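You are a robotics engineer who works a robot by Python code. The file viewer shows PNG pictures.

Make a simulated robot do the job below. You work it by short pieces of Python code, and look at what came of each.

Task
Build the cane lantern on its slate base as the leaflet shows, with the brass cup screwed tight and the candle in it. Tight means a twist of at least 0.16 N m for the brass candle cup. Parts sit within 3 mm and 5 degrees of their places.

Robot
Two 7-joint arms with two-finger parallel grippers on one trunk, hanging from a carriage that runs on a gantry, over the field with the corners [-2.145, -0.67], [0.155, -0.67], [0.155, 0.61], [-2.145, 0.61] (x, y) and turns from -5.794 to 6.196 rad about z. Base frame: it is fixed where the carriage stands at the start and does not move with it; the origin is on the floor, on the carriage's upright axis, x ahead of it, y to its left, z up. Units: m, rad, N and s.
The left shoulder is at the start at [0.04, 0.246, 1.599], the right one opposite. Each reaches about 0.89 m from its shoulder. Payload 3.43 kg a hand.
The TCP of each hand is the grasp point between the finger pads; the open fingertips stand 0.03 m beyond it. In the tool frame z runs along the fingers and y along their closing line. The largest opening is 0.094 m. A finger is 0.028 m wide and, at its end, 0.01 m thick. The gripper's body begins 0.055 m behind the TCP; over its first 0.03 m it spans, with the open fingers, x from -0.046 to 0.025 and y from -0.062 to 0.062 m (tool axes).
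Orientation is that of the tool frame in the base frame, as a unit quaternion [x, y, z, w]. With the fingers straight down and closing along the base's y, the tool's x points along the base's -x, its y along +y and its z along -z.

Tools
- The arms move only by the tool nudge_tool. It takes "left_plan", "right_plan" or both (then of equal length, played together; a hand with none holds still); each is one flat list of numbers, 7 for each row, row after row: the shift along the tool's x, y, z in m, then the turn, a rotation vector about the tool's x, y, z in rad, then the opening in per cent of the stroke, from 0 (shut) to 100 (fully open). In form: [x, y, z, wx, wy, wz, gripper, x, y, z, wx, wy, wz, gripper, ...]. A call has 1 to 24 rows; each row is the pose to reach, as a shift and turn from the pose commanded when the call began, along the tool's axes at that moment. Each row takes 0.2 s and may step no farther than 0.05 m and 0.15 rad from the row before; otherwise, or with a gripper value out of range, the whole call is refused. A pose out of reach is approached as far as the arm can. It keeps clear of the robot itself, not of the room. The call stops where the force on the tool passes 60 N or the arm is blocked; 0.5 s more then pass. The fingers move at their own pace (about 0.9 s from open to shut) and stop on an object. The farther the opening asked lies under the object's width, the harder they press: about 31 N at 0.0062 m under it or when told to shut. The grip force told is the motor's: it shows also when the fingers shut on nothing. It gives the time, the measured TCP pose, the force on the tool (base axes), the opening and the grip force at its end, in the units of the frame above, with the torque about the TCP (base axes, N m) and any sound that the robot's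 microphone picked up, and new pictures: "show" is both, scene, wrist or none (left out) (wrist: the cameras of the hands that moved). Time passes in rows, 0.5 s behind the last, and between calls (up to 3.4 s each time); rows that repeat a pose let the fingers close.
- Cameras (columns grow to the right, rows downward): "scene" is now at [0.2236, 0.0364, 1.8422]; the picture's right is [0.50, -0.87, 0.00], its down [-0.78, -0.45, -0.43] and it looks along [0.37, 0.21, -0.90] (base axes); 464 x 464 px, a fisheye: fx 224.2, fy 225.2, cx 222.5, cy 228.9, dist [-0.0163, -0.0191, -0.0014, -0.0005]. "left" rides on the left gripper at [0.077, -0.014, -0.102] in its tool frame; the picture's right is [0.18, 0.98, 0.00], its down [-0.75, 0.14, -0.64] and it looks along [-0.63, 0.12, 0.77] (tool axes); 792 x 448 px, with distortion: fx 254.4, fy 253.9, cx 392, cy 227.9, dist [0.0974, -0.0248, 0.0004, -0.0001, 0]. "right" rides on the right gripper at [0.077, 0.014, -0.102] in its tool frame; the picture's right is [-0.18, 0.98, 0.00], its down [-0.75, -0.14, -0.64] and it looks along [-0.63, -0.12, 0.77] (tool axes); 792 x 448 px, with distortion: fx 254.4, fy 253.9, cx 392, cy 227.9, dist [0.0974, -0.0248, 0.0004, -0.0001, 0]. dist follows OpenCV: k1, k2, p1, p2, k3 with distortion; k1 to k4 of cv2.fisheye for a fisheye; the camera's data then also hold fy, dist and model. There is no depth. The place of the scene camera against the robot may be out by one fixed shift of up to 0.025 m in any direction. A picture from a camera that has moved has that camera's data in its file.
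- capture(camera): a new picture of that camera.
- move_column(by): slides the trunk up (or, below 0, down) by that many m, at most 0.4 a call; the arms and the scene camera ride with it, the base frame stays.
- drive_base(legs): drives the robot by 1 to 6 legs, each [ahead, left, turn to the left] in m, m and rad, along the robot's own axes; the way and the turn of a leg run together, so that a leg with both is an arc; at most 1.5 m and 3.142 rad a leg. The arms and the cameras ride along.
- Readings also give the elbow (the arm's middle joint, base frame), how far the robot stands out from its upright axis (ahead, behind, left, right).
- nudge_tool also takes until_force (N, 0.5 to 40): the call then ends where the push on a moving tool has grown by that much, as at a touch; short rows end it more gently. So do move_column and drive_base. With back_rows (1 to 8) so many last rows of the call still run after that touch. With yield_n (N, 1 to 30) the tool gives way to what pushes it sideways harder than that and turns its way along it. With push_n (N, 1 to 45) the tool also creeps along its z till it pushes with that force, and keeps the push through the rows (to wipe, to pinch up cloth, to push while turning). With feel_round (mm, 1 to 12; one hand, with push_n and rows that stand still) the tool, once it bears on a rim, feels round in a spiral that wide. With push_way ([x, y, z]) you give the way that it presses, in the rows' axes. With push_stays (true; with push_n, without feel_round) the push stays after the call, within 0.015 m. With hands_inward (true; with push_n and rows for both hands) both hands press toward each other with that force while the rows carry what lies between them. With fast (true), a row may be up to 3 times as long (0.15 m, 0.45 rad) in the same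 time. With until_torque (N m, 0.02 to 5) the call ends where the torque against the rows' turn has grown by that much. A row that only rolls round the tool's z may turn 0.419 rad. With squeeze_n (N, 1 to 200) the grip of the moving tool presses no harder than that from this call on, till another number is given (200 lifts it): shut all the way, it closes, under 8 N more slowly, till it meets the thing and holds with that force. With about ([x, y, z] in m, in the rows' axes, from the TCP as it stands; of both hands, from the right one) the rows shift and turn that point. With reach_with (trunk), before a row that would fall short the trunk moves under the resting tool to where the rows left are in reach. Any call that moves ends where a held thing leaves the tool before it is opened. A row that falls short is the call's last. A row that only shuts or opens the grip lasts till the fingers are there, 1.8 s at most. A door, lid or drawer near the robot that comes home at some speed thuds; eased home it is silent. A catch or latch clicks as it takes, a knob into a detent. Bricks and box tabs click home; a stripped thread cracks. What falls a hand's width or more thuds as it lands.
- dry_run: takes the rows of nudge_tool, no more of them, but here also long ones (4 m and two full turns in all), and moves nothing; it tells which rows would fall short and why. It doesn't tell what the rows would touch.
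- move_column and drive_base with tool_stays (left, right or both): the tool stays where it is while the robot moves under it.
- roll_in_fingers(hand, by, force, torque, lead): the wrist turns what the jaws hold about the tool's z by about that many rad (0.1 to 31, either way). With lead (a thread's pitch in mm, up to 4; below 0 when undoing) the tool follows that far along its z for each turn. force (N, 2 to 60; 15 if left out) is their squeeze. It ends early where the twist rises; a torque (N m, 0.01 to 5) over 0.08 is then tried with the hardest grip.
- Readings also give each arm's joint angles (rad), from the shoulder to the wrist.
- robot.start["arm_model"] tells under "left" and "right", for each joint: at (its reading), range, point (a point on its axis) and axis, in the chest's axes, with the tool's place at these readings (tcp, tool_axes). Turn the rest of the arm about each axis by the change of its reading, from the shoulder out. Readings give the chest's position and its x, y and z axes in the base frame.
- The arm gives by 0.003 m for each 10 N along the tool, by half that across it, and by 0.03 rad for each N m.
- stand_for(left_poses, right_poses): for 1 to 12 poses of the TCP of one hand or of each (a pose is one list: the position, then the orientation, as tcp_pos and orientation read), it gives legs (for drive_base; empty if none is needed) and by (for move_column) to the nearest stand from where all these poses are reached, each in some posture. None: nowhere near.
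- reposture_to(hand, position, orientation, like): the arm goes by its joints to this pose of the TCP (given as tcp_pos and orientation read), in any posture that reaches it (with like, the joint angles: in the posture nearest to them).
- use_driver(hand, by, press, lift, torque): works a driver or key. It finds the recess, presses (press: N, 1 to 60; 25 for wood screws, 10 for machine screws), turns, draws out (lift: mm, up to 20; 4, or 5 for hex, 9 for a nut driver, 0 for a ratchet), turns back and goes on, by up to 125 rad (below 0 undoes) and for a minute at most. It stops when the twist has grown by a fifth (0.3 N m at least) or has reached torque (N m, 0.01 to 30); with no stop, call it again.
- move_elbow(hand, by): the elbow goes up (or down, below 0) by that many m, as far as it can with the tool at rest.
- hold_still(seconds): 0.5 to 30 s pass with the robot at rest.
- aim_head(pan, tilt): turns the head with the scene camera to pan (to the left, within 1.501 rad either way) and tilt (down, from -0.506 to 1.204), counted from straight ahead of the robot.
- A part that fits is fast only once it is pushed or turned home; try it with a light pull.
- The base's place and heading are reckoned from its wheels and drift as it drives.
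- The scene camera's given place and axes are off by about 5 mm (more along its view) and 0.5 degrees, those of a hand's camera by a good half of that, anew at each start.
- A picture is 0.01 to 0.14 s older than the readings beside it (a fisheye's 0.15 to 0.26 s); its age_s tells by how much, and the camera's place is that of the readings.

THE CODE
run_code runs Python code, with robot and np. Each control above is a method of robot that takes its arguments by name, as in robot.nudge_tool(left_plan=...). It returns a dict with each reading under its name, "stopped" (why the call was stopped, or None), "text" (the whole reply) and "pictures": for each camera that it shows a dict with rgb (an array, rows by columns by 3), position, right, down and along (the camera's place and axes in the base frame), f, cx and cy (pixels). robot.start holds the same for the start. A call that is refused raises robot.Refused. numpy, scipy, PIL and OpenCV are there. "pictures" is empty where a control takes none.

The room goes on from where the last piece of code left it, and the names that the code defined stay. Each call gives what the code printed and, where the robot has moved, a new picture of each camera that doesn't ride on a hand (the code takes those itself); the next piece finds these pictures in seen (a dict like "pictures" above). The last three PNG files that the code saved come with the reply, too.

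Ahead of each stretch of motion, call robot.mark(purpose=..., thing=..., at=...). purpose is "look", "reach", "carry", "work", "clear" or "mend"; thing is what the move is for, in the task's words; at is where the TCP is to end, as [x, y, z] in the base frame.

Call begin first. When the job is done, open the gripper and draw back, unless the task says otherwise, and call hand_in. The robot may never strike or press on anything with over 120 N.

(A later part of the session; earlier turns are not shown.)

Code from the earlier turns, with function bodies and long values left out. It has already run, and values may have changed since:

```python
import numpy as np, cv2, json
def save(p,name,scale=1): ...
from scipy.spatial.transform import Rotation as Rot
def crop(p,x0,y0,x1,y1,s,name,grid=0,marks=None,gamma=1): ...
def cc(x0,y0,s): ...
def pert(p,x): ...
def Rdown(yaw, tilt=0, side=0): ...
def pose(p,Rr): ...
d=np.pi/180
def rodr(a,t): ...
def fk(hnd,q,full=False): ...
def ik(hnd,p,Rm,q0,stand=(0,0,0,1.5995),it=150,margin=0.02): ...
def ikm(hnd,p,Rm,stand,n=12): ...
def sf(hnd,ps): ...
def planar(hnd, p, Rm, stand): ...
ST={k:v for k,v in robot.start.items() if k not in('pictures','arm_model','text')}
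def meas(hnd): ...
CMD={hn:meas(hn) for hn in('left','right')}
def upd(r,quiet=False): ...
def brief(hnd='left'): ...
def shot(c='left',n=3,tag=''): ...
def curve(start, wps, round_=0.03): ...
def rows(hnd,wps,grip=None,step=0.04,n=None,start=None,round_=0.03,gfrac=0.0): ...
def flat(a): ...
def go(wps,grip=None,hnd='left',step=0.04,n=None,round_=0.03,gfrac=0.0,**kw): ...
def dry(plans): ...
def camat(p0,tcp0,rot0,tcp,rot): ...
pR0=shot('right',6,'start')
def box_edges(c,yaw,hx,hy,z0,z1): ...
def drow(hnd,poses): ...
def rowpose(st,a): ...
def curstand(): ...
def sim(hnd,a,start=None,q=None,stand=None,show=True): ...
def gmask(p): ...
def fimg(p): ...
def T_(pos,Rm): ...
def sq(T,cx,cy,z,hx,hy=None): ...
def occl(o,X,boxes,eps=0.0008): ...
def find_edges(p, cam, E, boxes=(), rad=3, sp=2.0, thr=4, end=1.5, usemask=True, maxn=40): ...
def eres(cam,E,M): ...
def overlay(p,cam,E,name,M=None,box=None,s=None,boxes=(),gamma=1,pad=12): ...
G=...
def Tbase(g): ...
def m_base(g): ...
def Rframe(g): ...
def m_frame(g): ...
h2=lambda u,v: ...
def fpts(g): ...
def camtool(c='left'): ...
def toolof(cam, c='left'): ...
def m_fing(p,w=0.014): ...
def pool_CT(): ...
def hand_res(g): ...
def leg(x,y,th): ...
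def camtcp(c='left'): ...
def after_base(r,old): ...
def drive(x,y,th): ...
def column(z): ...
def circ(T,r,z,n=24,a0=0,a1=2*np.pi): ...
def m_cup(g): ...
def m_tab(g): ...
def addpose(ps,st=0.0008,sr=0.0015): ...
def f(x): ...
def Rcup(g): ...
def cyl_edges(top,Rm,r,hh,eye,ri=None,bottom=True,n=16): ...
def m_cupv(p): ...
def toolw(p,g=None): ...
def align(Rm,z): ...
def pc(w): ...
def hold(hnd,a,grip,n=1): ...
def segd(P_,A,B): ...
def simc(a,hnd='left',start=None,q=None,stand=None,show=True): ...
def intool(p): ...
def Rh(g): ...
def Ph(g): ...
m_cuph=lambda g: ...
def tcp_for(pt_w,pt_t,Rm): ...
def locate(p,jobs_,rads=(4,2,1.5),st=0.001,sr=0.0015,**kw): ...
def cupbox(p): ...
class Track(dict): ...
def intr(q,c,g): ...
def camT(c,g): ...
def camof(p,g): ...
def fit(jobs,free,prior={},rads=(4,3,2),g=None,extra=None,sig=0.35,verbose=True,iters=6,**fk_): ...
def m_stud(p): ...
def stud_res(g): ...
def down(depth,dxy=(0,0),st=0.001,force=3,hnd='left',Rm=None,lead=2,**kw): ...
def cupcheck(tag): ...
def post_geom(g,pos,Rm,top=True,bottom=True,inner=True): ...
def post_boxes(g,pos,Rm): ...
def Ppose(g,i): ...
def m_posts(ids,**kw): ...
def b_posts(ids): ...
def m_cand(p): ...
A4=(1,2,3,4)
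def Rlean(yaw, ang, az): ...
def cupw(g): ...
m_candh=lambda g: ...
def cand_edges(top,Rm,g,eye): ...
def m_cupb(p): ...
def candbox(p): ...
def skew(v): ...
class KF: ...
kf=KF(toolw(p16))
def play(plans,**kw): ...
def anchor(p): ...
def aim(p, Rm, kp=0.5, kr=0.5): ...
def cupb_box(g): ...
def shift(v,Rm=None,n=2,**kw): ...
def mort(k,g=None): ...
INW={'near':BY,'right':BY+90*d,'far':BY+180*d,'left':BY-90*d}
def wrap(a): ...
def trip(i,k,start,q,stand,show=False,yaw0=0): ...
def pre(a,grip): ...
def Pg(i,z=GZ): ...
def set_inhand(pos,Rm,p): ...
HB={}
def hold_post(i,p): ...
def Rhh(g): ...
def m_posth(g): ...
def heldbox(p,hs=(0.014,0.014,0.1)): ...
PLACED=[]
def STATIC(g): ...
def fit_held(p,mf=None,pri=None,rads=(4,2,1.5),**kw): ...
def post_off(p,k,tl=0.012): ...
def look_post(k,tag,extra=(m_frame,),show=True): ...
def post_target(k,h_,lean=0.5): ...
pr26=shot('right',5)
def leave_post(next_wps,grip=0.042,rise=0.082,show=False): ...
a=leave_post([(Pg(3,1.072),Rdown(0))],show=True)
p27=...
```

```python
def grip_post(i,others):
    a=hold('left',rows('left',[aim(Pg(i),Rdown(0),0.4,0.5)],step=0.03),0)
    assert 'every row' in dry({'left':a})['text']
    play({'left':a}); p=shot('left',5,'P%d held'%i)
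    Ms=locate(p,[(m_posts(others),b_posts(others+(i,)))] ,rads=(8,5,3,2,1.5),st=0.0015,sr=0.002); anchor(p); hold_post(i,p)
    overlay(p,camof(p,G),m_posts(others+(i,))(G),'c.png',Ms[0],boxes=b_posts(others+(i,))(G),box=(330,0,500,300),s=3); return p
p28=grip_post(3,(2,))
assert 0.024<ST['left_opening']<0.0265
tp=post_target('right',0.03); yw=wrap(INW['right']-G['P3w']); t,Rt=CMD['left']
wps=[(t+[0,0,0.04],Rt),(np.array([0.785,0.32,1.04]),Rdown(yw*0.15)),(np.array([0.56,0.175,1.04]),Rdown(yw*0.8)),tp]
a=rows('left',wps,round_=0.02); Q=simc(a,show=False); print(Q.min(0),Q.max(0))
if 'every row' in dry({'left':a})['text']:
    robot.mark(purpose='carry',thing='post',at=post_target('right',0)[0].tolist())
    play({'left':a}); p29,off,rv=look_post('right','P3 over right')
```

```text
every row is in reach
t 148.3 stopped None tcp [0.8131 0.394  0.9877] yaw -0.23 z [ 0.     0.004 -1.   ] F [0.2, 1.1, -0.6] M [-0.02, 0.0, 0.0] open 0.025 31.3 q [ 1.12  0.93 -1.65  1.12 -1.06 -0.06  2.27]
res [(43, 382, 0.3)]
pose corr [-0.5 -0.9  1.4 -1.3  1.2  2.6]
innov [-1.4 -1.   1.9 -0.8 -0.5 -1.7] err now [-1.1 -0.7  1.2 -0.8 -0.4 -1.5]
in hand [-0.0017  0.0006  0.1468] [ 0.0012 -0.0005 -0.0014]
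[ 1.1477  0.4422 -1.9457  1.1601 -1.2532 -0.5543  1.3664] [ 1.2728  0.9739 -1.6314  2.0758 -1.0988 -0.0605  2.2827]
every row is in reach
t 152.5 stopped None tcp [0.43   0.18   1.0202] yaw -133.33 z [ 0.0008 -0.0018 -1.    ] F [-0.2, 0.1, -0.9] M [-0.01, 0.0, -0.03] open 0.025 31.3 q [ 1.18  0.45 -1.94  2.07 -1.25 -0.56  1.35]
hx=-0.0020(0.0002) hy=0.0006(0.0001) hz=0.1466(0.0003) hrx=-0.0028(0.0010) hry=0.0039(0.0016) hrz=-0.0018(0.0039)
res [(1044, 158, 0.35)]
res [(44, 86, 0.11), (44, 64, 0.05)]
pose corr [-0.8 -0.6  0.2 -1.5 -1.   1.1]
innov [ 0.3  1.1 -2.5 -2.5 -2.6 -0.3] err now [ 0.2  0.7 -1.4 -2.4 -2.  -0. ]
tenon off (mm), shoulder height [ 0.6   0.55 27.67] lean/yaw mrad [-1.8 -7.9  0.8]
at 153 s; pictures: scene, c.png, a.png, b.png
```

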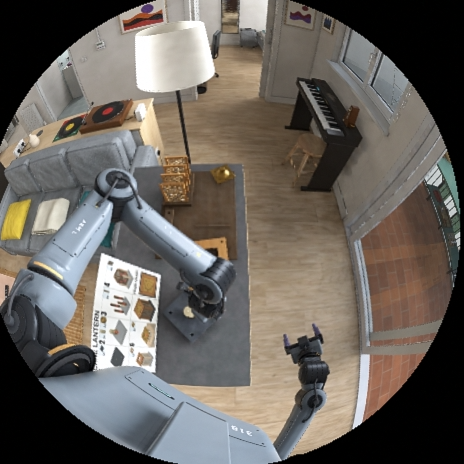

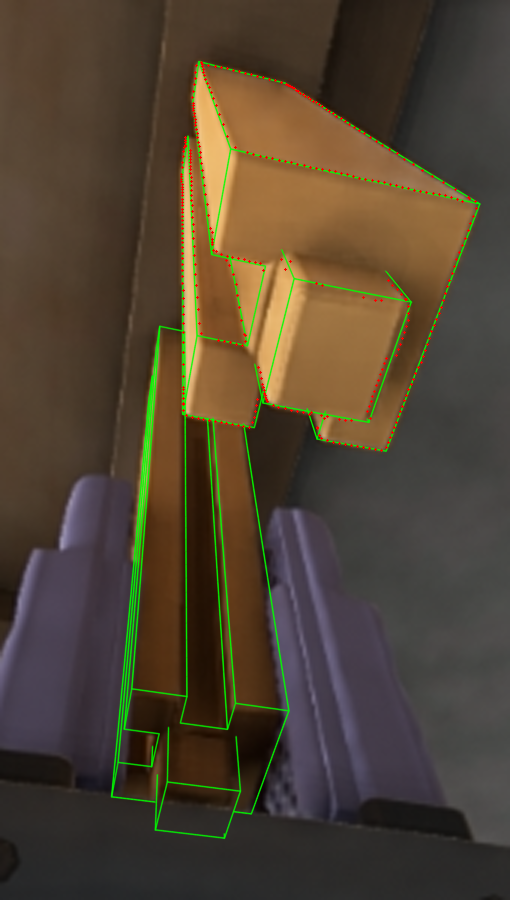

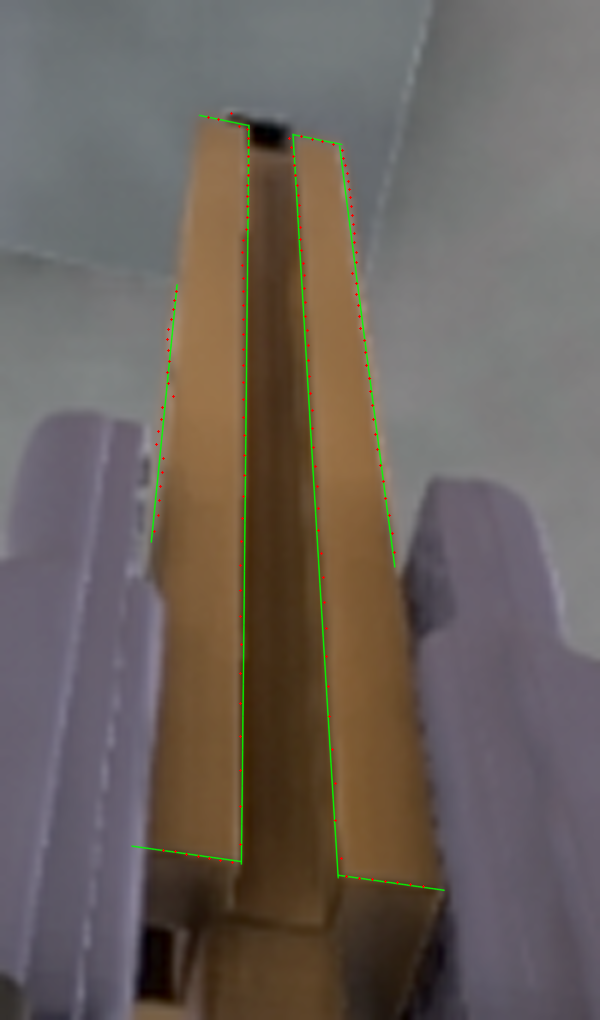

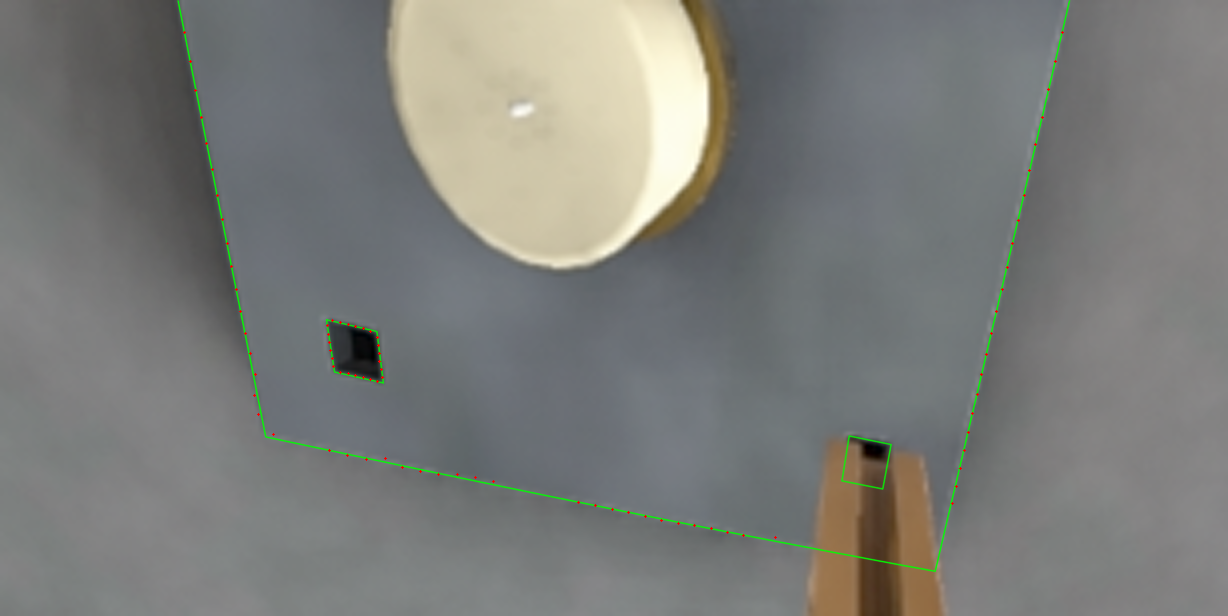

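```python
def insert_post(k):
    go([aim(*post_target(k,0.014),0.4,0.4)],step=0.01)
    p,off,rv=look_post(k,'at '+k,show=False)
    dxy=-0.75*off[:2]
    r=down(off[2]+0.004,dxy,st=0.0012,force=6,lead=1)
    p,off,rv=look_post(k,'in '+k,show=True); return p,off
p30,off=insert_post('right')
pr30=shot('right',5); crop(pr30,630,140,792,448,4,'c.png',gamma=0.7)
```

```text
t 153.5 stopped None tcp [0.429  0.1799 1.0072] yaw -133.33 z [ 0.0008 -0.0018 -1.    ] F [0.3, 0.4, 0.0] M [-0.03, 0.0, -0.01] open 0.025 30.8 q [ 1.16  0.45 -1.95  2.03 -1.22 -0.58  1.31]
hx=-0.0020(0.0002) hy=0.0006(0.0001) hz=0.1466(0.0003) hrx=-0.0031(0.0010) hry=0.0033(0.0015) hrz=-0.0023(0.0038)
res [(1045, 159, 0.31)]
res [(45, 86, 0.2), (45, 64, 0.06)]
pose corr [-0.4 -0.3 -1.4 -1.2 -1.3  0.5]
innov [-0.4  0.5  0.1 -3.9 -3.7  2.6] err now [-0.3  0.4  0.1 -3.4 -3.2  2.6]
tenon off (mm), shoulder height [ 0.04 -0.31 14.76] lean/yaw mrad [-3. -5.  4.]
stopped in row 16 (left hand): the force on the tool changed by as much as was asked; the commanded pose now lies on the row's line, as far along as the tool got
t 157.2 stopped stopped in row 16 (left hand): the force on the tool changed by as much as was asked; the commanded pose now lies on the row's line, as far along as the tool got tcp [0.4298 0.18   0.9912] yaw -133.33 z [ 0.0008 -0.0018 -1.    ] F [-0.7, -0.3, -0.2] M [0.04, 0.01, 0.02] open 0.025 31.2 q [ 1.13  0.44 -1.96  1.99 -1.18 -0.6   1.27]
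hx=-0.0020(0.0002) hy=0.0003(0.0001) hz=0.1466(0.0003) hrx=-0.0010(0.0010) hry=0.0036(0.0015) hrz=-0.0026(0.0038)
res [(1046, 160, 0.35)]
res [(46, 95, 0.17), (46, 66, 0.06)]
pose corr [-1.2  0.4 -0.3 -0.2  0.4  1.2]
innov [-0.4 -0.4  0.7 -1.9 -3.3  3.1] err now [-0.3 -0.3  0.2 -1.6 -3.   3. ]
tenon off (mm), shoulder height [-0.31 -0.34 -0.64] lean/yaw mrad [ 0.1 -3.8  4.8]
at 157 s; pictures: scene, a.png, b.png, c.png
```

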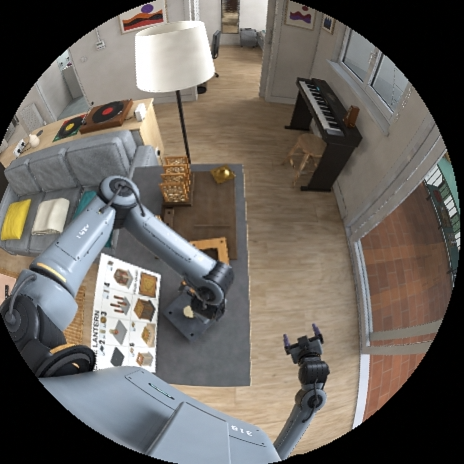

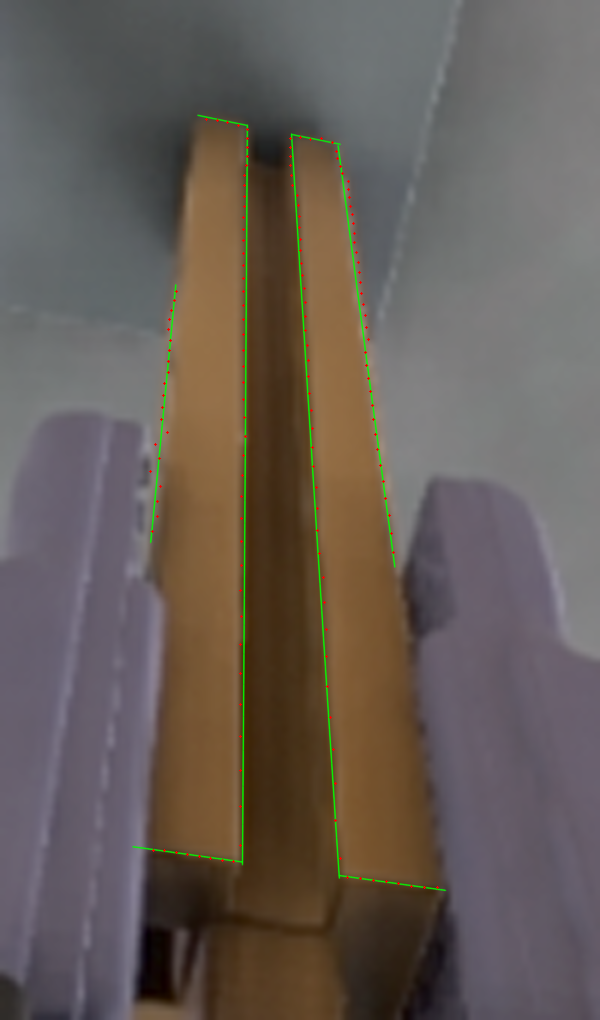

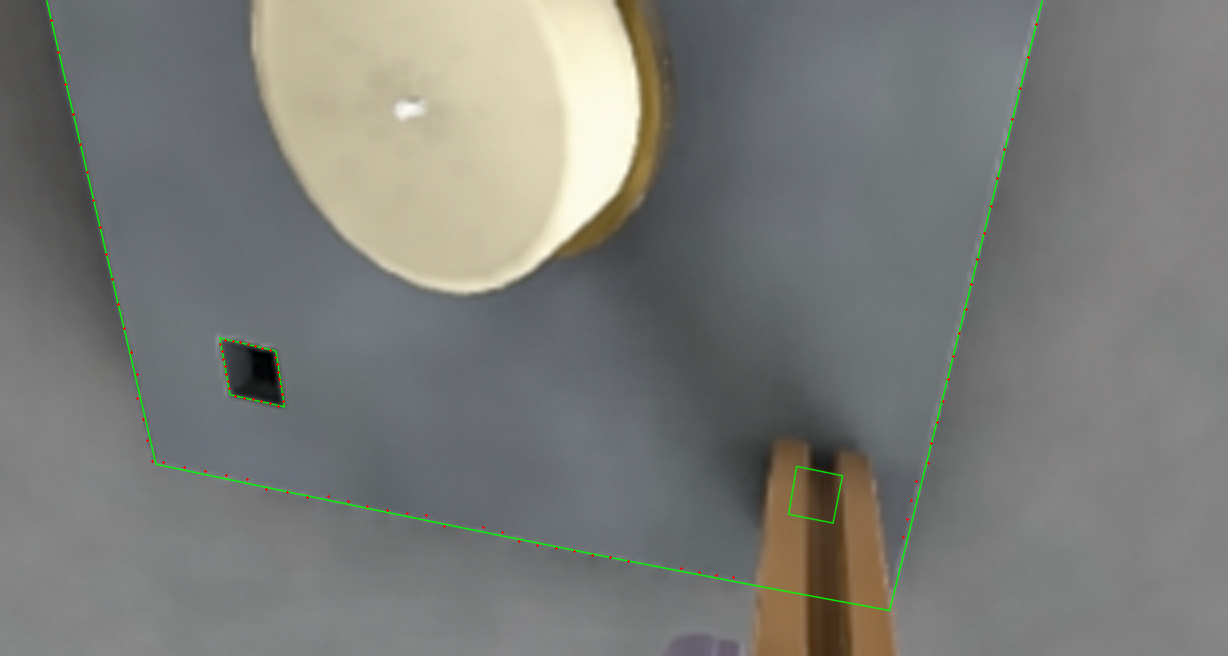

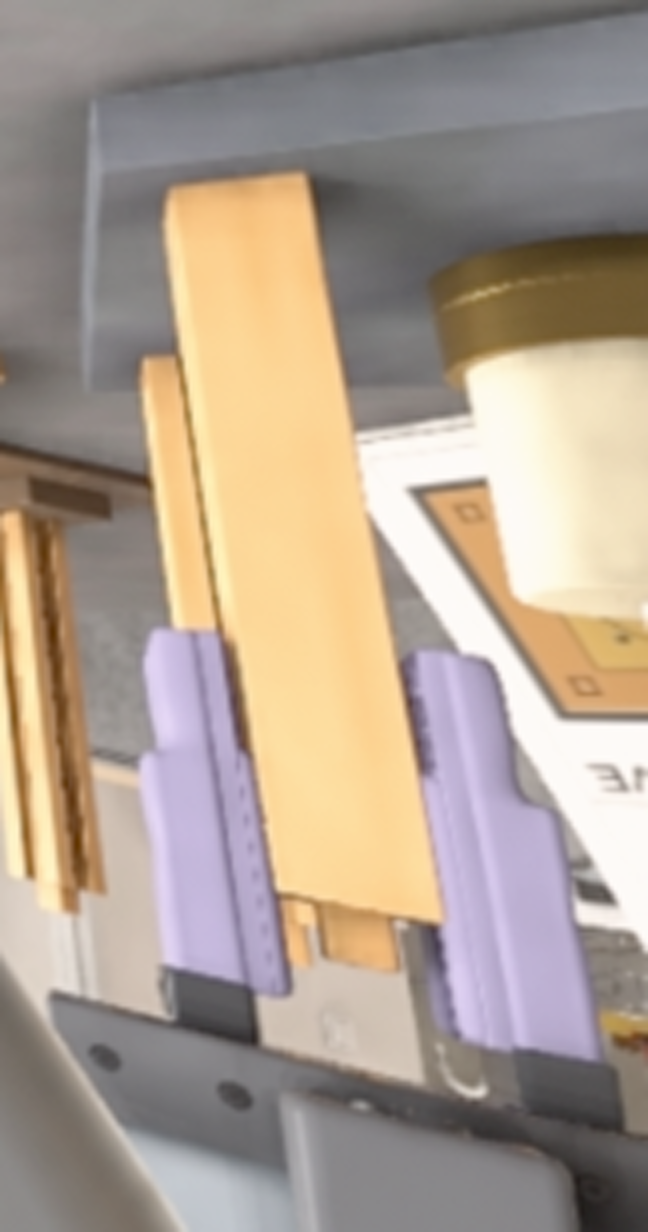

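```python
def chain(segs,start,q,stand,label=''):
    for w in segs:
        a=rows('left',w,start=start,round_=0.025); Q=sim('left',a,start,q,stand,False)
        err=max(np.linalg.norm(rodr([0,0,1],stand[2])@fk('left',qq)[0]+[stand[0],stand[1],stand[3]]-rowpose(start,r_)[0]) for qq,r_ in zip(Q,a))
        el=rodr([0,0,1],stand[2])@fk('left',Q[-1],True)[2][3]+[stand[0],stand[1],stand[3]]
        print(' ',label,len(a),'min',Q.min(0).round(2),'max',Q.max(0).round(2),'end',Q[-1].round(2),'el',el.round(2),'err %.4f'%err)
        q=Q[-1]; start=w[-1]
    return start,q
V=lambda *a:np.array(a,float)
for z in (1.58,1.6):
    stand=curstand()[:3]+(z,); s_=(CMD['left'][0]+[0,0,z-1.5],CMD['left'][1]); q=np.array(ST['left_joint angles'])
    Rp=Rdown(-180*d); Rq=Rdown(-133*d); Mn=mort('near'); Ml=mort('left')
    s_,q=chain([[(Pg(2,1.072),Rp)],[(Pg(2),Rp)],[(Pg(2,1.025),Rp),(V(0.735,0.325,1.035),Rp),(V(0.52,0.355,1.035),Rdown(-155*d)),(V(0.385,0.34,1.035),Rdown(-140*d)),(Mn+[0,0,0.175],Rq)],[(Mn+[0,0,0.145],Rq)],
       [(Mn+[0,0,0.227],Rq),(Pg(1,1.072),Rp)],[(Pg(1),Rp)],[(Pg(1,1.025),Rp),(V(0.6,0.36,1.035),Rdown(-165*d)),(Ml+[0,0,0.175],Rq)],[(Ml+[0,0,0.145],Rq)],[(Ml+[0,0,0.227],Rq)]],s_,q,stand,str(z))
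```

```text
1.58 11 min [ 1.14  0.5  -2.16  1.46 -1.15 -0.59 -0.58] max [ 1.41  1.01 -1.97  2.   -0.84 -0.02  1.17] end [ 1.41  1.   -2.16  1.46 -0.84 -0.02 -0.58] el [0.62 0.56 1.53] err 0.0000
  1.58 4 min [ 1.21  0.85 -2.18  1.21 -0.81 -0.01 -0.59] max [ 1.38  0.98 -2.17  1.43 -0.66  0.04 -0.58] end [ 1.21  0.85 -2.18  1.21 -0.66  0.04 -0.59] el [0.62 0.51 1.48] err 0.0000
  1.58 15 min [ 0.81  0.54 -2.18  1.28 -1.07 -0.94 -0.59] max [ 1.31  1.02 -2.    2.18 -0.7   0.03  1.17] end [ 0.81  0.54 -2.    2.05 -1.07 -0.94  1.17] el [0.57 0.44 1.36] err 0.0000
  1.58 2 min [ 0.79  0.54 -2.04  1.96 -0.99 -0.94  1.03] max [ 0.8   0.54 -2.01  2.01 -0.92 -0.93  1.1 ] end [ 0.79  0.54 -2.04  1.96 -0.92 -0.93  1.03] el [0.56 0.44 1.35] err 0.0000
  1.58 13 min [ 0.8   0.54 -2.    1.67 -1.31 -0.94 -0.57] max [ 1.22  1.15 -1.91  2.22 -0.92 -0.2   1.33] end [ 1.22  1.14 -1.91  1.67 -0.92 -0.2  -0.57] el [0.59 0.6  1.51] err 0.0001
  1.58 4 min [ 1.06  0.98 -1.96  1.43 -0.89 -0.2  -0.63] max [ 1.19  1.11 -1.92  1.63 -0.73 -0.17 -0.58] end [ 1.06  0.98 -1.96  1.43 -0.73 -0.17 -0.63] el [0.6  0.56 1.47] err 0.0000
  1.58 9 min [ 0.79  1.   -1.95  1.49 -0.84 -0.84 -0.61] max [ 1.12  1.08 -1.91  2.12 -0.74 -0.18  0.58] end [ 0.79  1.   -1.94  2.12 -0.74 -0.84  0.58] el [0.57 0.58 1.43] err 0.0000
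  1.58 2 min [ 0.76  0.96 -1.96  2.02 -0.69 -0.83  0.5 ] max [ 0.77  0.98 -1.95  2.07 -0.64 -0.82  0.54] end [ 0.76  0.96 -1.96  2.02 -0.64 -0.82  0.5 ] el [0.56 0.57 1.41] err 0.0000
  1.58 4 min [ 0.77  0.98 -1.95  2.06 -0.96 -0.85  0.54] max [ 0.87  1.05 -1.9   2.27 -0.68 -0.83  0.77] end [ 0.87  1.05 -1.9   2.27 -0.96 -0.85  0.77] el [0.57 0.59 1.45] err 0.0000
  1.6 11 min [ 1.14  0.5  -2.18  1.41 -1.15 -0.59 -0.57] max [ 1.37  0.98 -1.97  1.99 -0.79 -0.    1.16] end [ 1.37  0.97 -2.18  1.41 -0.79 -0.   -0.57] el [0.62 0.55 1.54] err 0.0000
  1.6 4 min [ 1.16  0.8  -2.19  1.13 -0.76  0.01 -0.59] max [ 1.34  0.94 -2.19  1.37 -0.62  0.07 -0.58] end [ 1.16  0.8  -2.19  1.13 -0.62  0.07 -0.59] el [0.62 0.5  1.48] err 0.0000
  1.6 15 min [ 0.76  0.56 -2.19  1.21 -0.98 -0.95 -0.58] max [ 1.28  0.99 -1.98  2.12 -0.65  0.05  1.05] end [ 0.76  0.56 -1.98  1.99 -0.98 -0.95  1.05] el [0.56 0.45 1.37] err 0.0000
  1.6 2 min [ 0.74  0.54 -2.03  1.9  -0.9  -0.94  0.92] max [ 0.75  0.55 -2.    1.94 -0.83 -0.93  0.98] end [ 0.74  0.54 -2.03  1.9  -0.83 -0.93  0.92] el [0.56 0.45 1.37] err 0.0000
  1.6 13 min [ 0.75  0.55 -1.99  1.62 -1.22 -0.96 -0.58] max [ 1.19  1.11 -1.91  2.16 -0.87 -0.2   1.2 ] end [ 1.19  1.1  -1.94  1.62 -0.87 -0.2  -0.58] el [0.59 0.59 1.52] err 0.0001
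  1.6 4 min [ 1.03  0.94 -1.97  1.36 -0.84 -0.19 -0.63] max [ 1.17  1.08 -1.94  1.58 -0.69 -0.15 -0.59] end [ 1.03  0.94 -1.97  1.36 -0.69 -0.15 -0.63] el [0.6  0.55 1.48] err 0.0000
  1.6 9 min [ 0.75  0.97 -1.97  1.43 -0.79 -0.83 -0.62] max [ 1.09  1.05 -1.92  2.05 -0.67 -0.16  0.52] end [ 0.75  0.97 -1.94  2.05 -0.67 -0.83  0.52] el [0.56 0.58 1.44] err 0.0000
  1.6 2 min [ 0.72  0.93 -1.96  1.95 -0.63 -0.82  0.45] max [ 0.74  0.95 -1.95  2.   -0.58 -0.8   0.48] end [ 0.72  0.93 -1.96  1.95 -0.58 -0.8   0.45] el [0.56 0.57 1.42] err 0.0000
  1.6 4 min [ 0.73  0.95 -1.95  2.   -0.88 -0.85  0.48] max [ 0.82  1.04 -1.89  2.21 -0.62 -0.81  0.69] end [ 0.82  1.04 -1.89  2.21 -0.88 -0.85  0.69] el [0.57 0.59 1.46] err 0.0000
at 157 s; pictures: none, as the robot has not moved
```

```python
PLACED.append('right')
_after_base=after_base
def column(z):
    old=curstand(); c0=dict(CMD); dz=float(z-(1.5995+(-0.752-ST['trunk travel left (down, up)'][0])*-1*-1)) if 0 else None
    cur=1.5995+(0.029-ST['trunk travel left (down, up)'][1]); by=float(z-cur)
    r=robot.move_column(by=by); upd(r,True); print([l for l in r['text'].split('\n') if 'stop' in l or 'trunk travel' in l],r['stopped'])
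    got=1.5995+(0.029-ST['trunk travel left (down, up)'][1])-cur
    for hn in CMD: CMD[hn]=(c0[hn][0]+[0,0,got],c0[hn][1])
    kf.p,kf.R=CMD['left']; kf.P+=np.diag([0.0005,0.0005,0.001,0.001,0.001,0.001])**2; brief('left'); return r
robot.mark(purpose='clear',thing='post',at=(CMD['left'][0]+[0,0,0.1]).tolist())
play({'left':np.array([[0,0,0,0,0,0,pc(0.042)]])})
column(1.595)
Rp=Rdown(-180*d)
a=rows('left',[(V(0.68,0.345,1.08),Rdown(-170*d)),(Pg(2,1.072),Rp)],round_=0.05); Q=simc(a,show=False); print(Q.min(0),Q.max(0))
if 'every row' in dry({'left':a})['text']:
    robot.mark(purpose='reach',thing='post',at=Pg(2).tolist())
    play({'left':a}); p31=shot('left',5,'over P2'); save(p31,'b.png',2)
    Ms=locate(p31,[(m_posts((1,2)),b_posts((1,2))),(m_frame,b_posts((1,2))),(m_base,STATIC)],rads=(5,3,2,1.5),st=0.0012,sr=0.002); anchor(p31)
    overlay(p31,camof(p31,G),m_posts((1,2))(G),'a.png',Ms[0],boxes=b_posts((1,2))(G))
```

```text
t 158.2 stopped None tcp [0.4299 0.18   0.9911] yaw -133.23 z [ 0.0016 -0.0037 -1.    ] F [-0.2, -0.6, 0.5] M [0.01, -0.01, 0.01] open 0.042 0.1 q [ 1.13  0.44 -1.96  1.99 -1.18 -0.6   1.27]
['trunk travel left (down, up): [-0.747, 0.034]'] None
t 159.9 stopped None tcp [0.4295 0.1807 1.0864] yaw -133.23 z [ 0.0016 -0.0037 -1.    ] F [-0.1, 0.1, -0.2] M [0.0, 0.04, 0.0] open 0.042 0.0 q [ 1.13  0.44 -1.96  1.99 -1.18 -0.6   1.27]
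[ 1.1477  0.4993 -2.1789  1.4243 -1.1452 -0.5824 -0.5766] [ 1.384   0.9914 -1.9765  1.9981 -0.8014 -0.0023  1.1627]
every row is in reach
t 162.6 stopped None tcp [0.7538 0.3946 1.0713] yaw 179.89 z [ 0.004  0.002 -1.   ] F [-0.1, -0.5, 0.2] M [-0.01, -0.01, -0.02] open 0.042 0.1 q [ 1.36  0.98 -2.15  1.42 -0.81 -0.01 -0.59]
res [(48, 464, 0.5), (48, 253, 0.13), (48, 1, 0.73)]
pose corr [-0.7 -0.4  0.8  0.7 -1.  -3.6]
innov [-0.9 -0.4  0.7  1.1 -3.6 -6. ] err now [-0.5 -0.2  0.1  0.8 -2.7 -5.7]
at 163 s; pictures: scene, b.png, a.png
```

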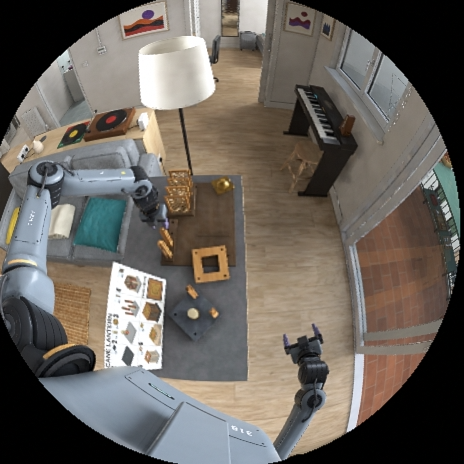

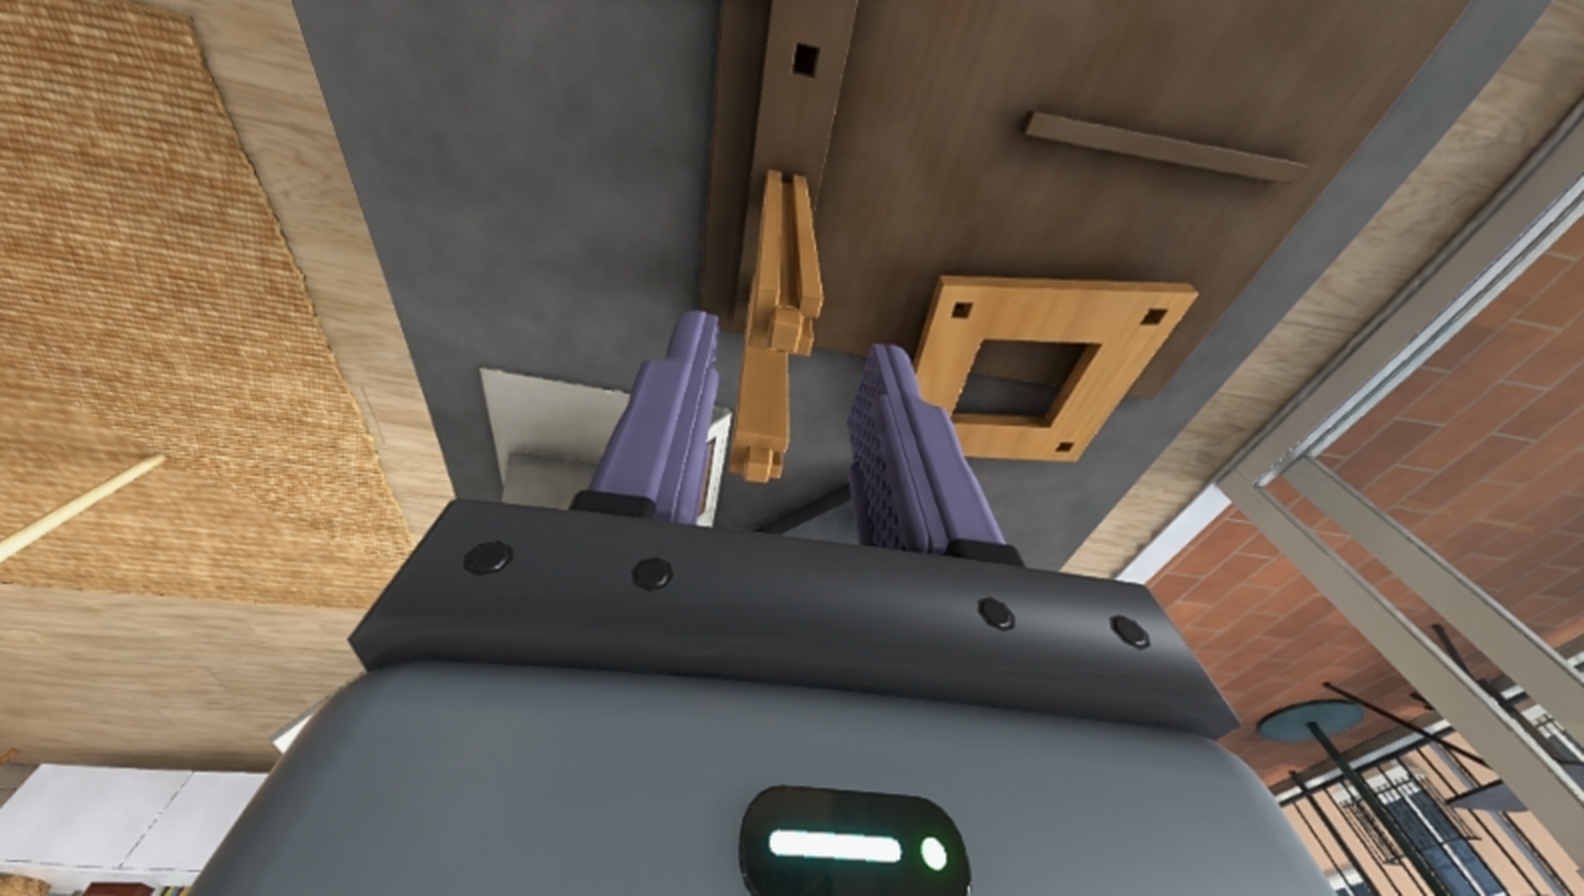

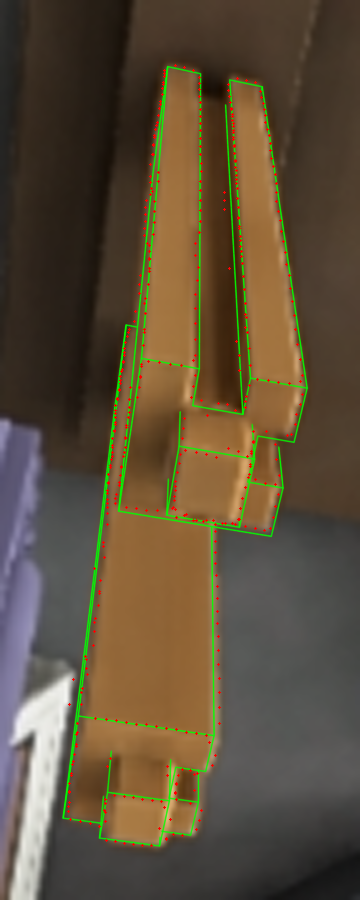

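```python
G.update(P1x=0.6943,P1y=0.3945)
Ms=locate(p31,[(m_frame,b_posts((1,2)))],rads=(2,1.5),st=0.0012,sr=0.002)
pk,pp=addpose([p31],0.0012,0.002)
Ms,sd=fit([(p31,m_posts((1,2)),b_posts((1,2))),(p31,m_frame),(p27,m_posts((2,)),b_posts((1,2,3))),(pR0,m_posts((1,2),inner=False),b_posts(A4))],['P1x','P1y','P2x','P2y']+pk,pp,rads=(2,1.5)); 
kf.e=np.r_[toolw(p31)[0]-kf.p,(toolw(p31)[1]*kf.R.inv()).as_rotvec()]; print(kf.e*1000)
def grip_post(i,others,Rg):
    a=hold('left',rows('left',[aim(Pg(i),Rg,0.4,0.5)],step=0.03),0)
    assert 'every row' in dry({'left':a})['text']
    play({'left':a}); p=shot('left',5,'P%d held'%i)
    Ms=locate(p,[(m_frame,b_posts(others+(i,))),(m_posts((i,),inner=False),b_posts(others+(i,)))] ,rads=(5,3,2,1.5),st=0.0015,sr=0.002); anchor(p); hold_post(i,p)
    overlay(p,camof(p,G),m_posts(others+(i,))(G)+m_frame(G),'c.png',np.concatenate(Ms),boxes=b_posts(others+(i,))(G),box=(330,0,750,300),s=3); return p
p32=grip_post(2,(1,),Rp)
assert 0.024<ST['left_opening']<0.0265
tp=post_target('near',0.03); t,Rt=CMD['left']
wps=[(t+[0,0,0.04],Rt),(V(0.74,0.32,1.037),Rp),(V(0.66,0.32,1.037),Rdown(-172*d)),(V(0.52,0.36,1.037),Rdown(-155*d)),(V(0.38,0.345,1.035),Rdown(-140*d)),tp]
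a=rows('left',wps,round_=0.02); Q=simc(a,show=False); print(Q.min(0),Q.max(0),len(a))
if 'every row' in dry({'left':a})['text']:
    robot.mark(purpose='carry',thing='post',at=post_target('near',0)[0].tolist())
    play({'left':a}); p33,off,rv=look_post('near','P2 over near',extra=())
```

```text
res [(48, 254, 0.08)]
pose corr [-0.7  0.3  0.3  0.2  1.2  0.1]
P1x=0.6947(0.0001) P1y=0.3947(0.0001) P2x=0.7543(0.0000) P2y=0.3946(0.0000)
res [(48, 482, 0.28), (48, 252, 0.12), (41, 224, 0.27), (1, 597, 0.29)]
[-1.4265 -0.2557 -0.2613  0.6041 -3.2391 -2.2911]
every row is in reach
t 164.6 stopped None tcp [0.7575 0.3933 0.986 ] yaw -180.00 z [-0.002 -0.    -1.   ] F [0.1, 0.6, 1.2] M [0.04, -0.01, 0.0] open 0.0254 31.0 q [ 1.15  0.81 -2.14  1.12 -0.65  0.07 -0.62]
res [(49, 269, 0.13), (49, 205, 0.28)]
pose corr [-1.9  0.6  0.1 -2.1 -1.9 -0. ]
innov [ 1.6 -0.4 -1.2 -1.  -1.7 -1.6] err now [ 1.1 -0.2 -0.7 -0.7 -1.3 -1.2]
in hand [-0.0022 -0.0005  0.1437] [ 0.0013 -0.0001 -0.0004]
[ 0.747   0.5747 -2.1403  1.2094 -0.9991 -0.9612 -0.6116] [ 1.261   1.0245 -1.9522  2.1426 -0.6863  0.0369  1.0283] 16
every row is in reach
t 168.3 stopped None tcp [0.3409 0.2627 1.022 ] yaw -133.08 z [-0.0045  0.0002 -1.    ] F [0.8, -0.3, -1.1] M [0.0, 0.01, 0.02] open 0.0253 31.0 q [ 0.76  0.58 -1.95  2.01 -1.02 -0.95  1.05]
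hx=-0.0020(0.0002) hy=-0.0007(0.0001) hz=0.1434(0.0003) hrx=0.0029(0.0009) hry=0.0003(0.0016) hrz=0.0030(0.0038)
res [(1050, 157, 0.28)]
res [(50, 61, 0.26)]
pose corr [ 0.1 -0.1 -0.6  0.1  0.3  0.1]
innov [-0.  -1.   2.1 -0.2  6.   4.5] err now [-0.  -0.5  0.9 -0.1  4.6  4. ]
tenon off (mm), shoulder height [-0.92 -0.73 32.38] lean/yaw mrad [1.6 7.4 1.3]
at 168 s; pictures: scene, c.png, a.png, b.png
```

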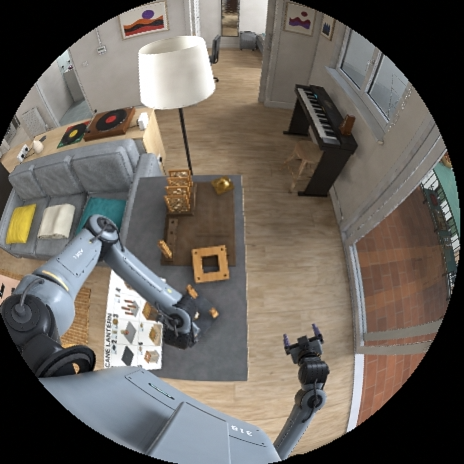

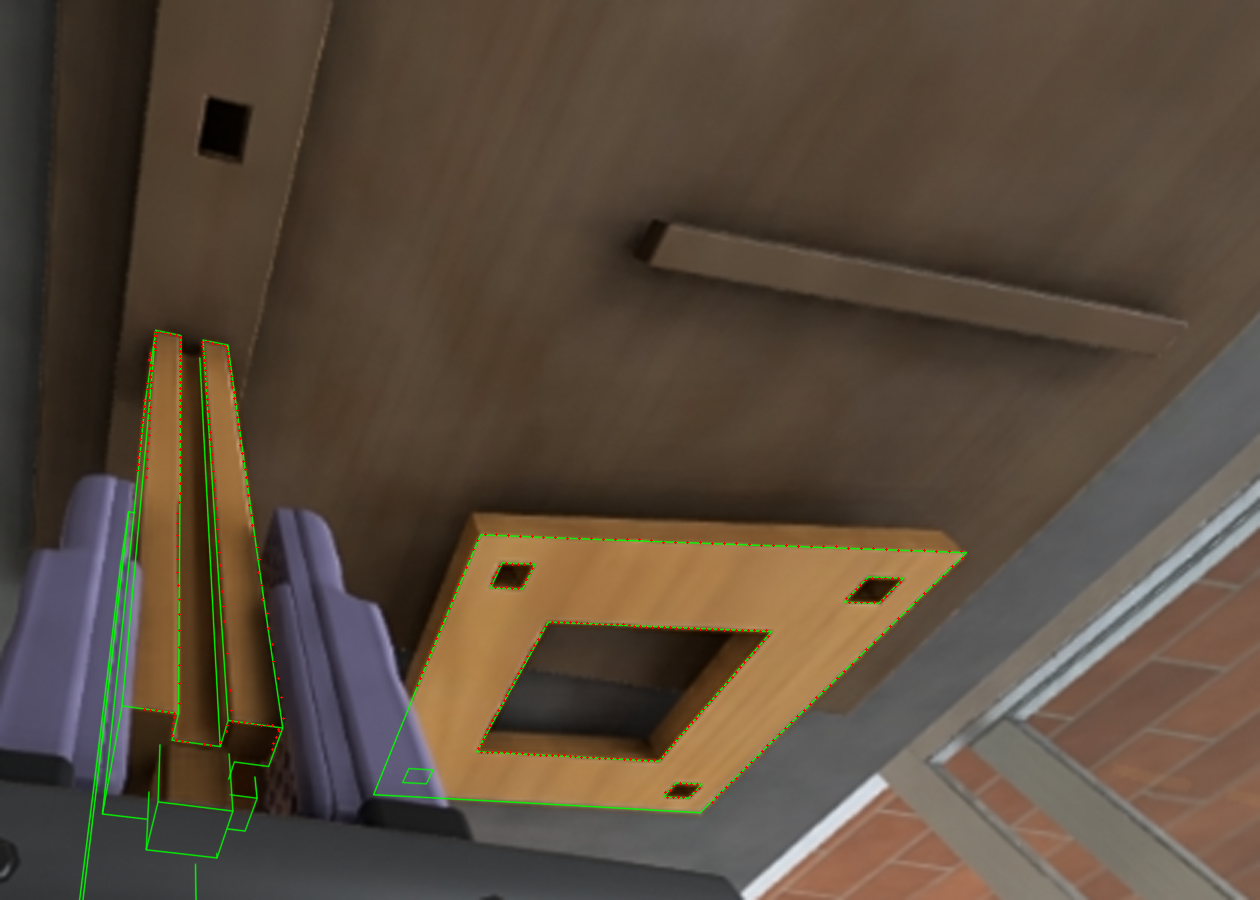

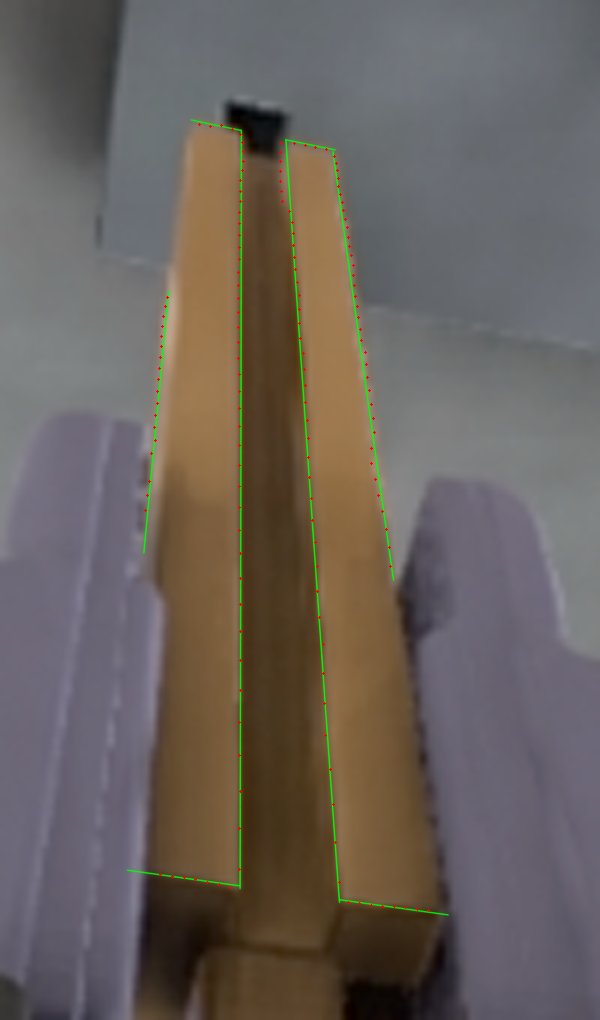

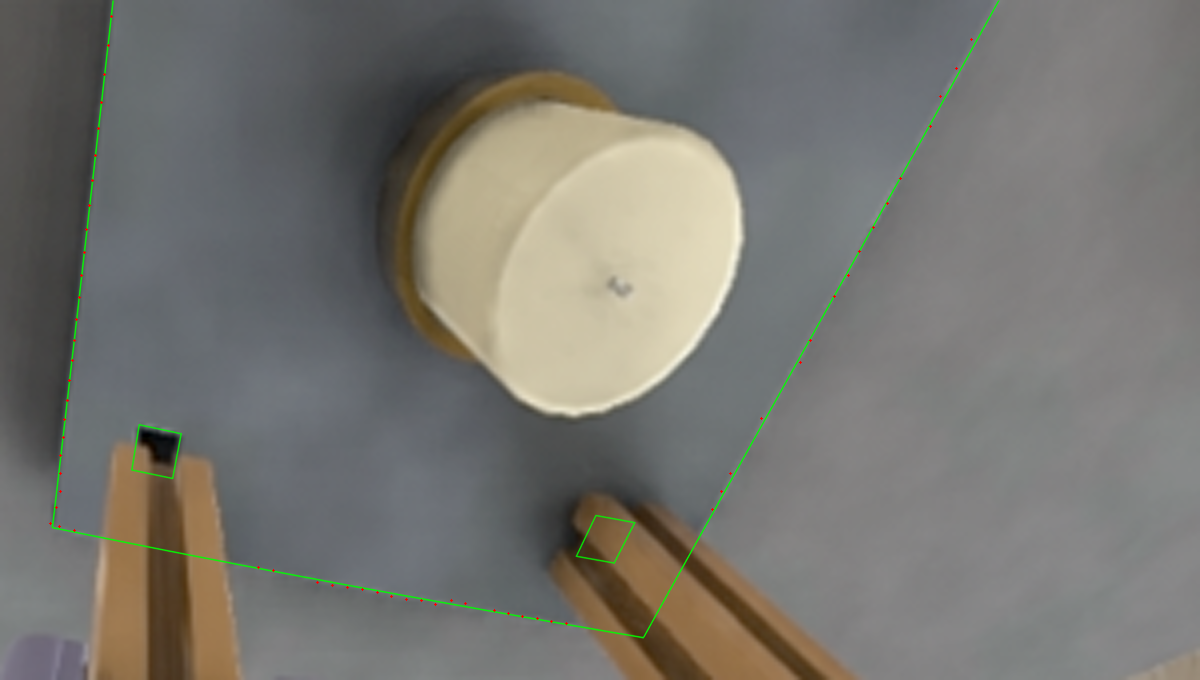

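```python
def insert_post(k,extra=(m_frame,)):
    go([aim(*post_target(k,0.014),0.4,0.4)],step=0.01)
    p,off,rv=look_post(k,'at '+k,extra=extra,show=False)
    dxy=-0.75*off[:2]
    r=down(off[2]+0.004,dxy,st=0.0012,force=6,lead=1)
    p,off,rv=look_post(k,'in '+k,extra=extra,show=True); return p,off
p34,off=insert_post('near',())
```

```text
t 169.2 stopped None tcp [0.3422 0.2642 1.0022] yaw -133.23 z [ 0.0045 -0.0002 -1.    ] F [-0.7, 0.4, -0.8] M [-0.03, -0.01, 0.01] open 0.0253 31.2 q [ 0.74  0.57 -1.98  1.96 -0.92 -0.96  0.96]
hx=-0.0021(0.0002) hy=-0.0006(0.0001) hz=0.1434(0.0003) hrx=0.0022(0.0009) hry=-0.0006(0.0016) hrz=0.0034(0.0039)
res [(1051, 158, 0.28)]
res [(51, 66, 0.13)]
pose corr [-0.5  0.1  0.1 -0.   0.6  0. ]
innov [ 0.7  0.8  1.   2.8 -1.9  3.5] err now [ 0.5  0.6  0.7  2.4 -1.7  3.5]
tenon off (mm), shoulder height [ 1.26  1.31 14.65] lean/yaw mrad [ 2.9 -2.7  0. ]
stopped in row 14 (left hand): the force on the tool changed by as much as was asked; the commanded pose now lies on the row's line, as far along as the tool got
t 172.6 stopped stopped in row 14 (left hand): the force on the tool changed by as much as was asked; the commanded pose now lies on the row's line, as far along as the tool got tcp [0.3404 0.2635 0.992 ] yaw -133.23 z [ 0.0055  0.0024 -1.    ] F [-0.1, 0.5, 0.9] M [0.07, -0.05, -0.04] open 0.0253 31.3 q [ 0.73  0.56 -1.99  1.92 -0.87 -0.95  0.92]
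hx=-0.0020(0.0002) hy=-0.0005(0.0001) hz=0.1434(0.0003) hrx=0.0016(0.0009) hry=-0.0003(0.0016) hrz=0.0025(0.0038)
res [(1052, 160, 0.26)]
res [(52, 65, 0.2)]
pose corr [ 0.2 -1.6  0.4 -1.8 -0.3  0. ]
innov [-0.4  0.6 -1.6  2.  -3.2  4. ] err now [-0.3  0.5 -0.4  1.7 -2.8  3.9]
tenon off (mm), shoulder height [-0.22  0.25  2.1 ] lean/yaw mrad [ 2.2 -4.8  1.4]
at 173 s; pictures: scene, a.png, b.png
```

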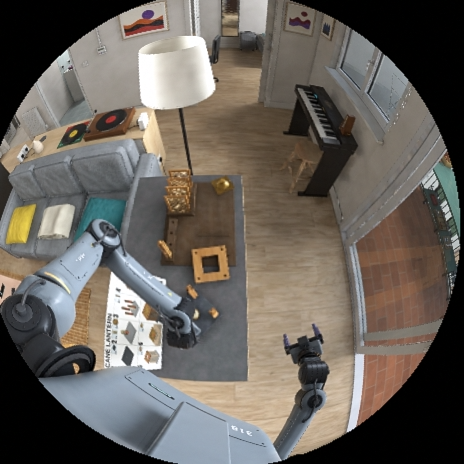

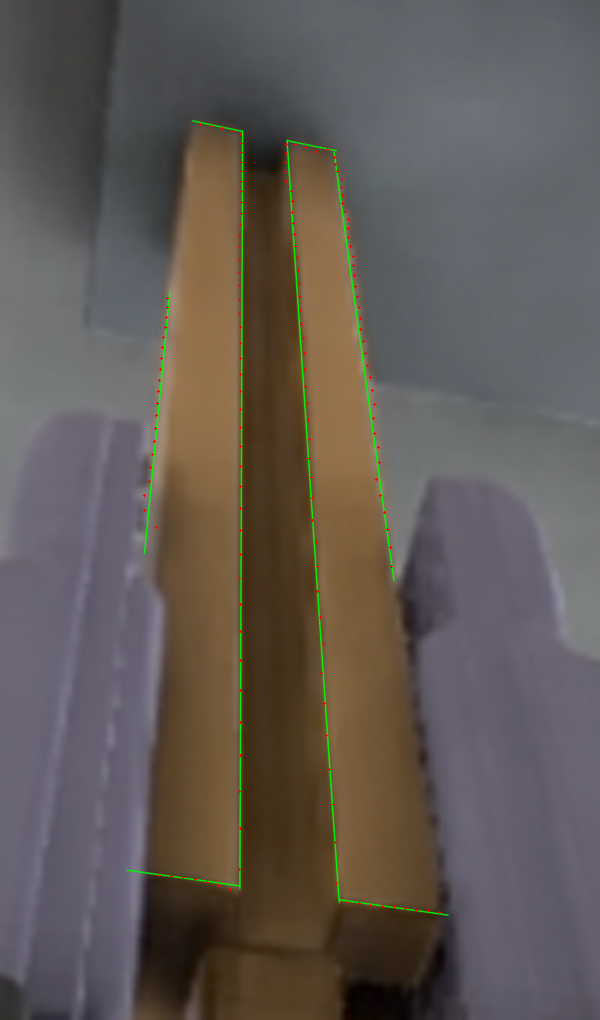

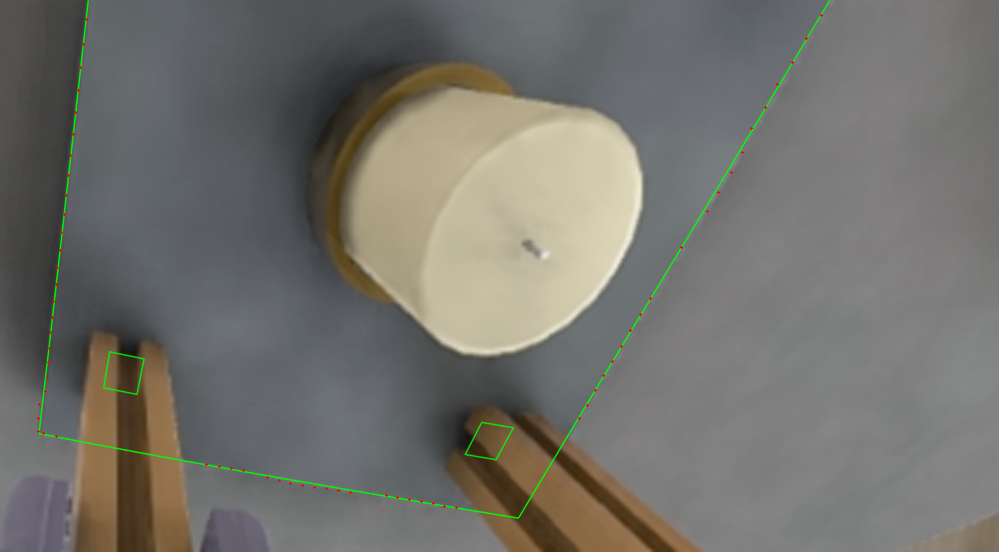

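```python
robot.mark(purpose='work',thing='post',at=post_target('near',0)[0].tolist())
r=down(0.006,(0,0),st=0.0012,force=10,lead=1)
p35,off,rv=look_post('near','in near 2',extra=(),show=False)
```

```text
stopped in row 5 (left hand): the force on the tool changed by as much as was asked; the commanded pose now lies on the row's line, as far along as the tool got
t 174.0 stopped stopped in row 5 (left hand): the force on the tool changed by as much as was asked; the commanded pose now lies on the row's line, as far along as the tool got tcp [0.3405 0.2636 0.992 ] yaw -133.23 z [ 0.0045 -0.0002 -1.    ] F [-0.3, 1.1, -0.2] M [0.03, 0.02, -0.01] open 0.0253 30.6 q [ 0.73  0.56 -1.99  1.92 -0.86 -0.95  0.91]
hx=-0.0020(0.0002) hy=-0.0004(0.0001) hz=0.1434(0.0003) hrx=0.0014(0.0009) hry=0.0000(0.0016) hrz=0.0018(0.0038)
res [(1053, 158, 0.25)]
res [(53, 67, 0.15)]
pose corr [ 0.2 -1.5  0.5 -1.9 -0.2 -0.3]
innov [-0.2  0.7 -0.3  1.  -1.9  3.6] err now [-0.2  0.5 -0.1  0.9 -1.6  3.5]
tenon off (mm), shoulder height [-0.25  0.34  2.2 ] lean/yaw mrad [ 1.7 -4.3  1.8]
at 174 s; pictures: scene
```

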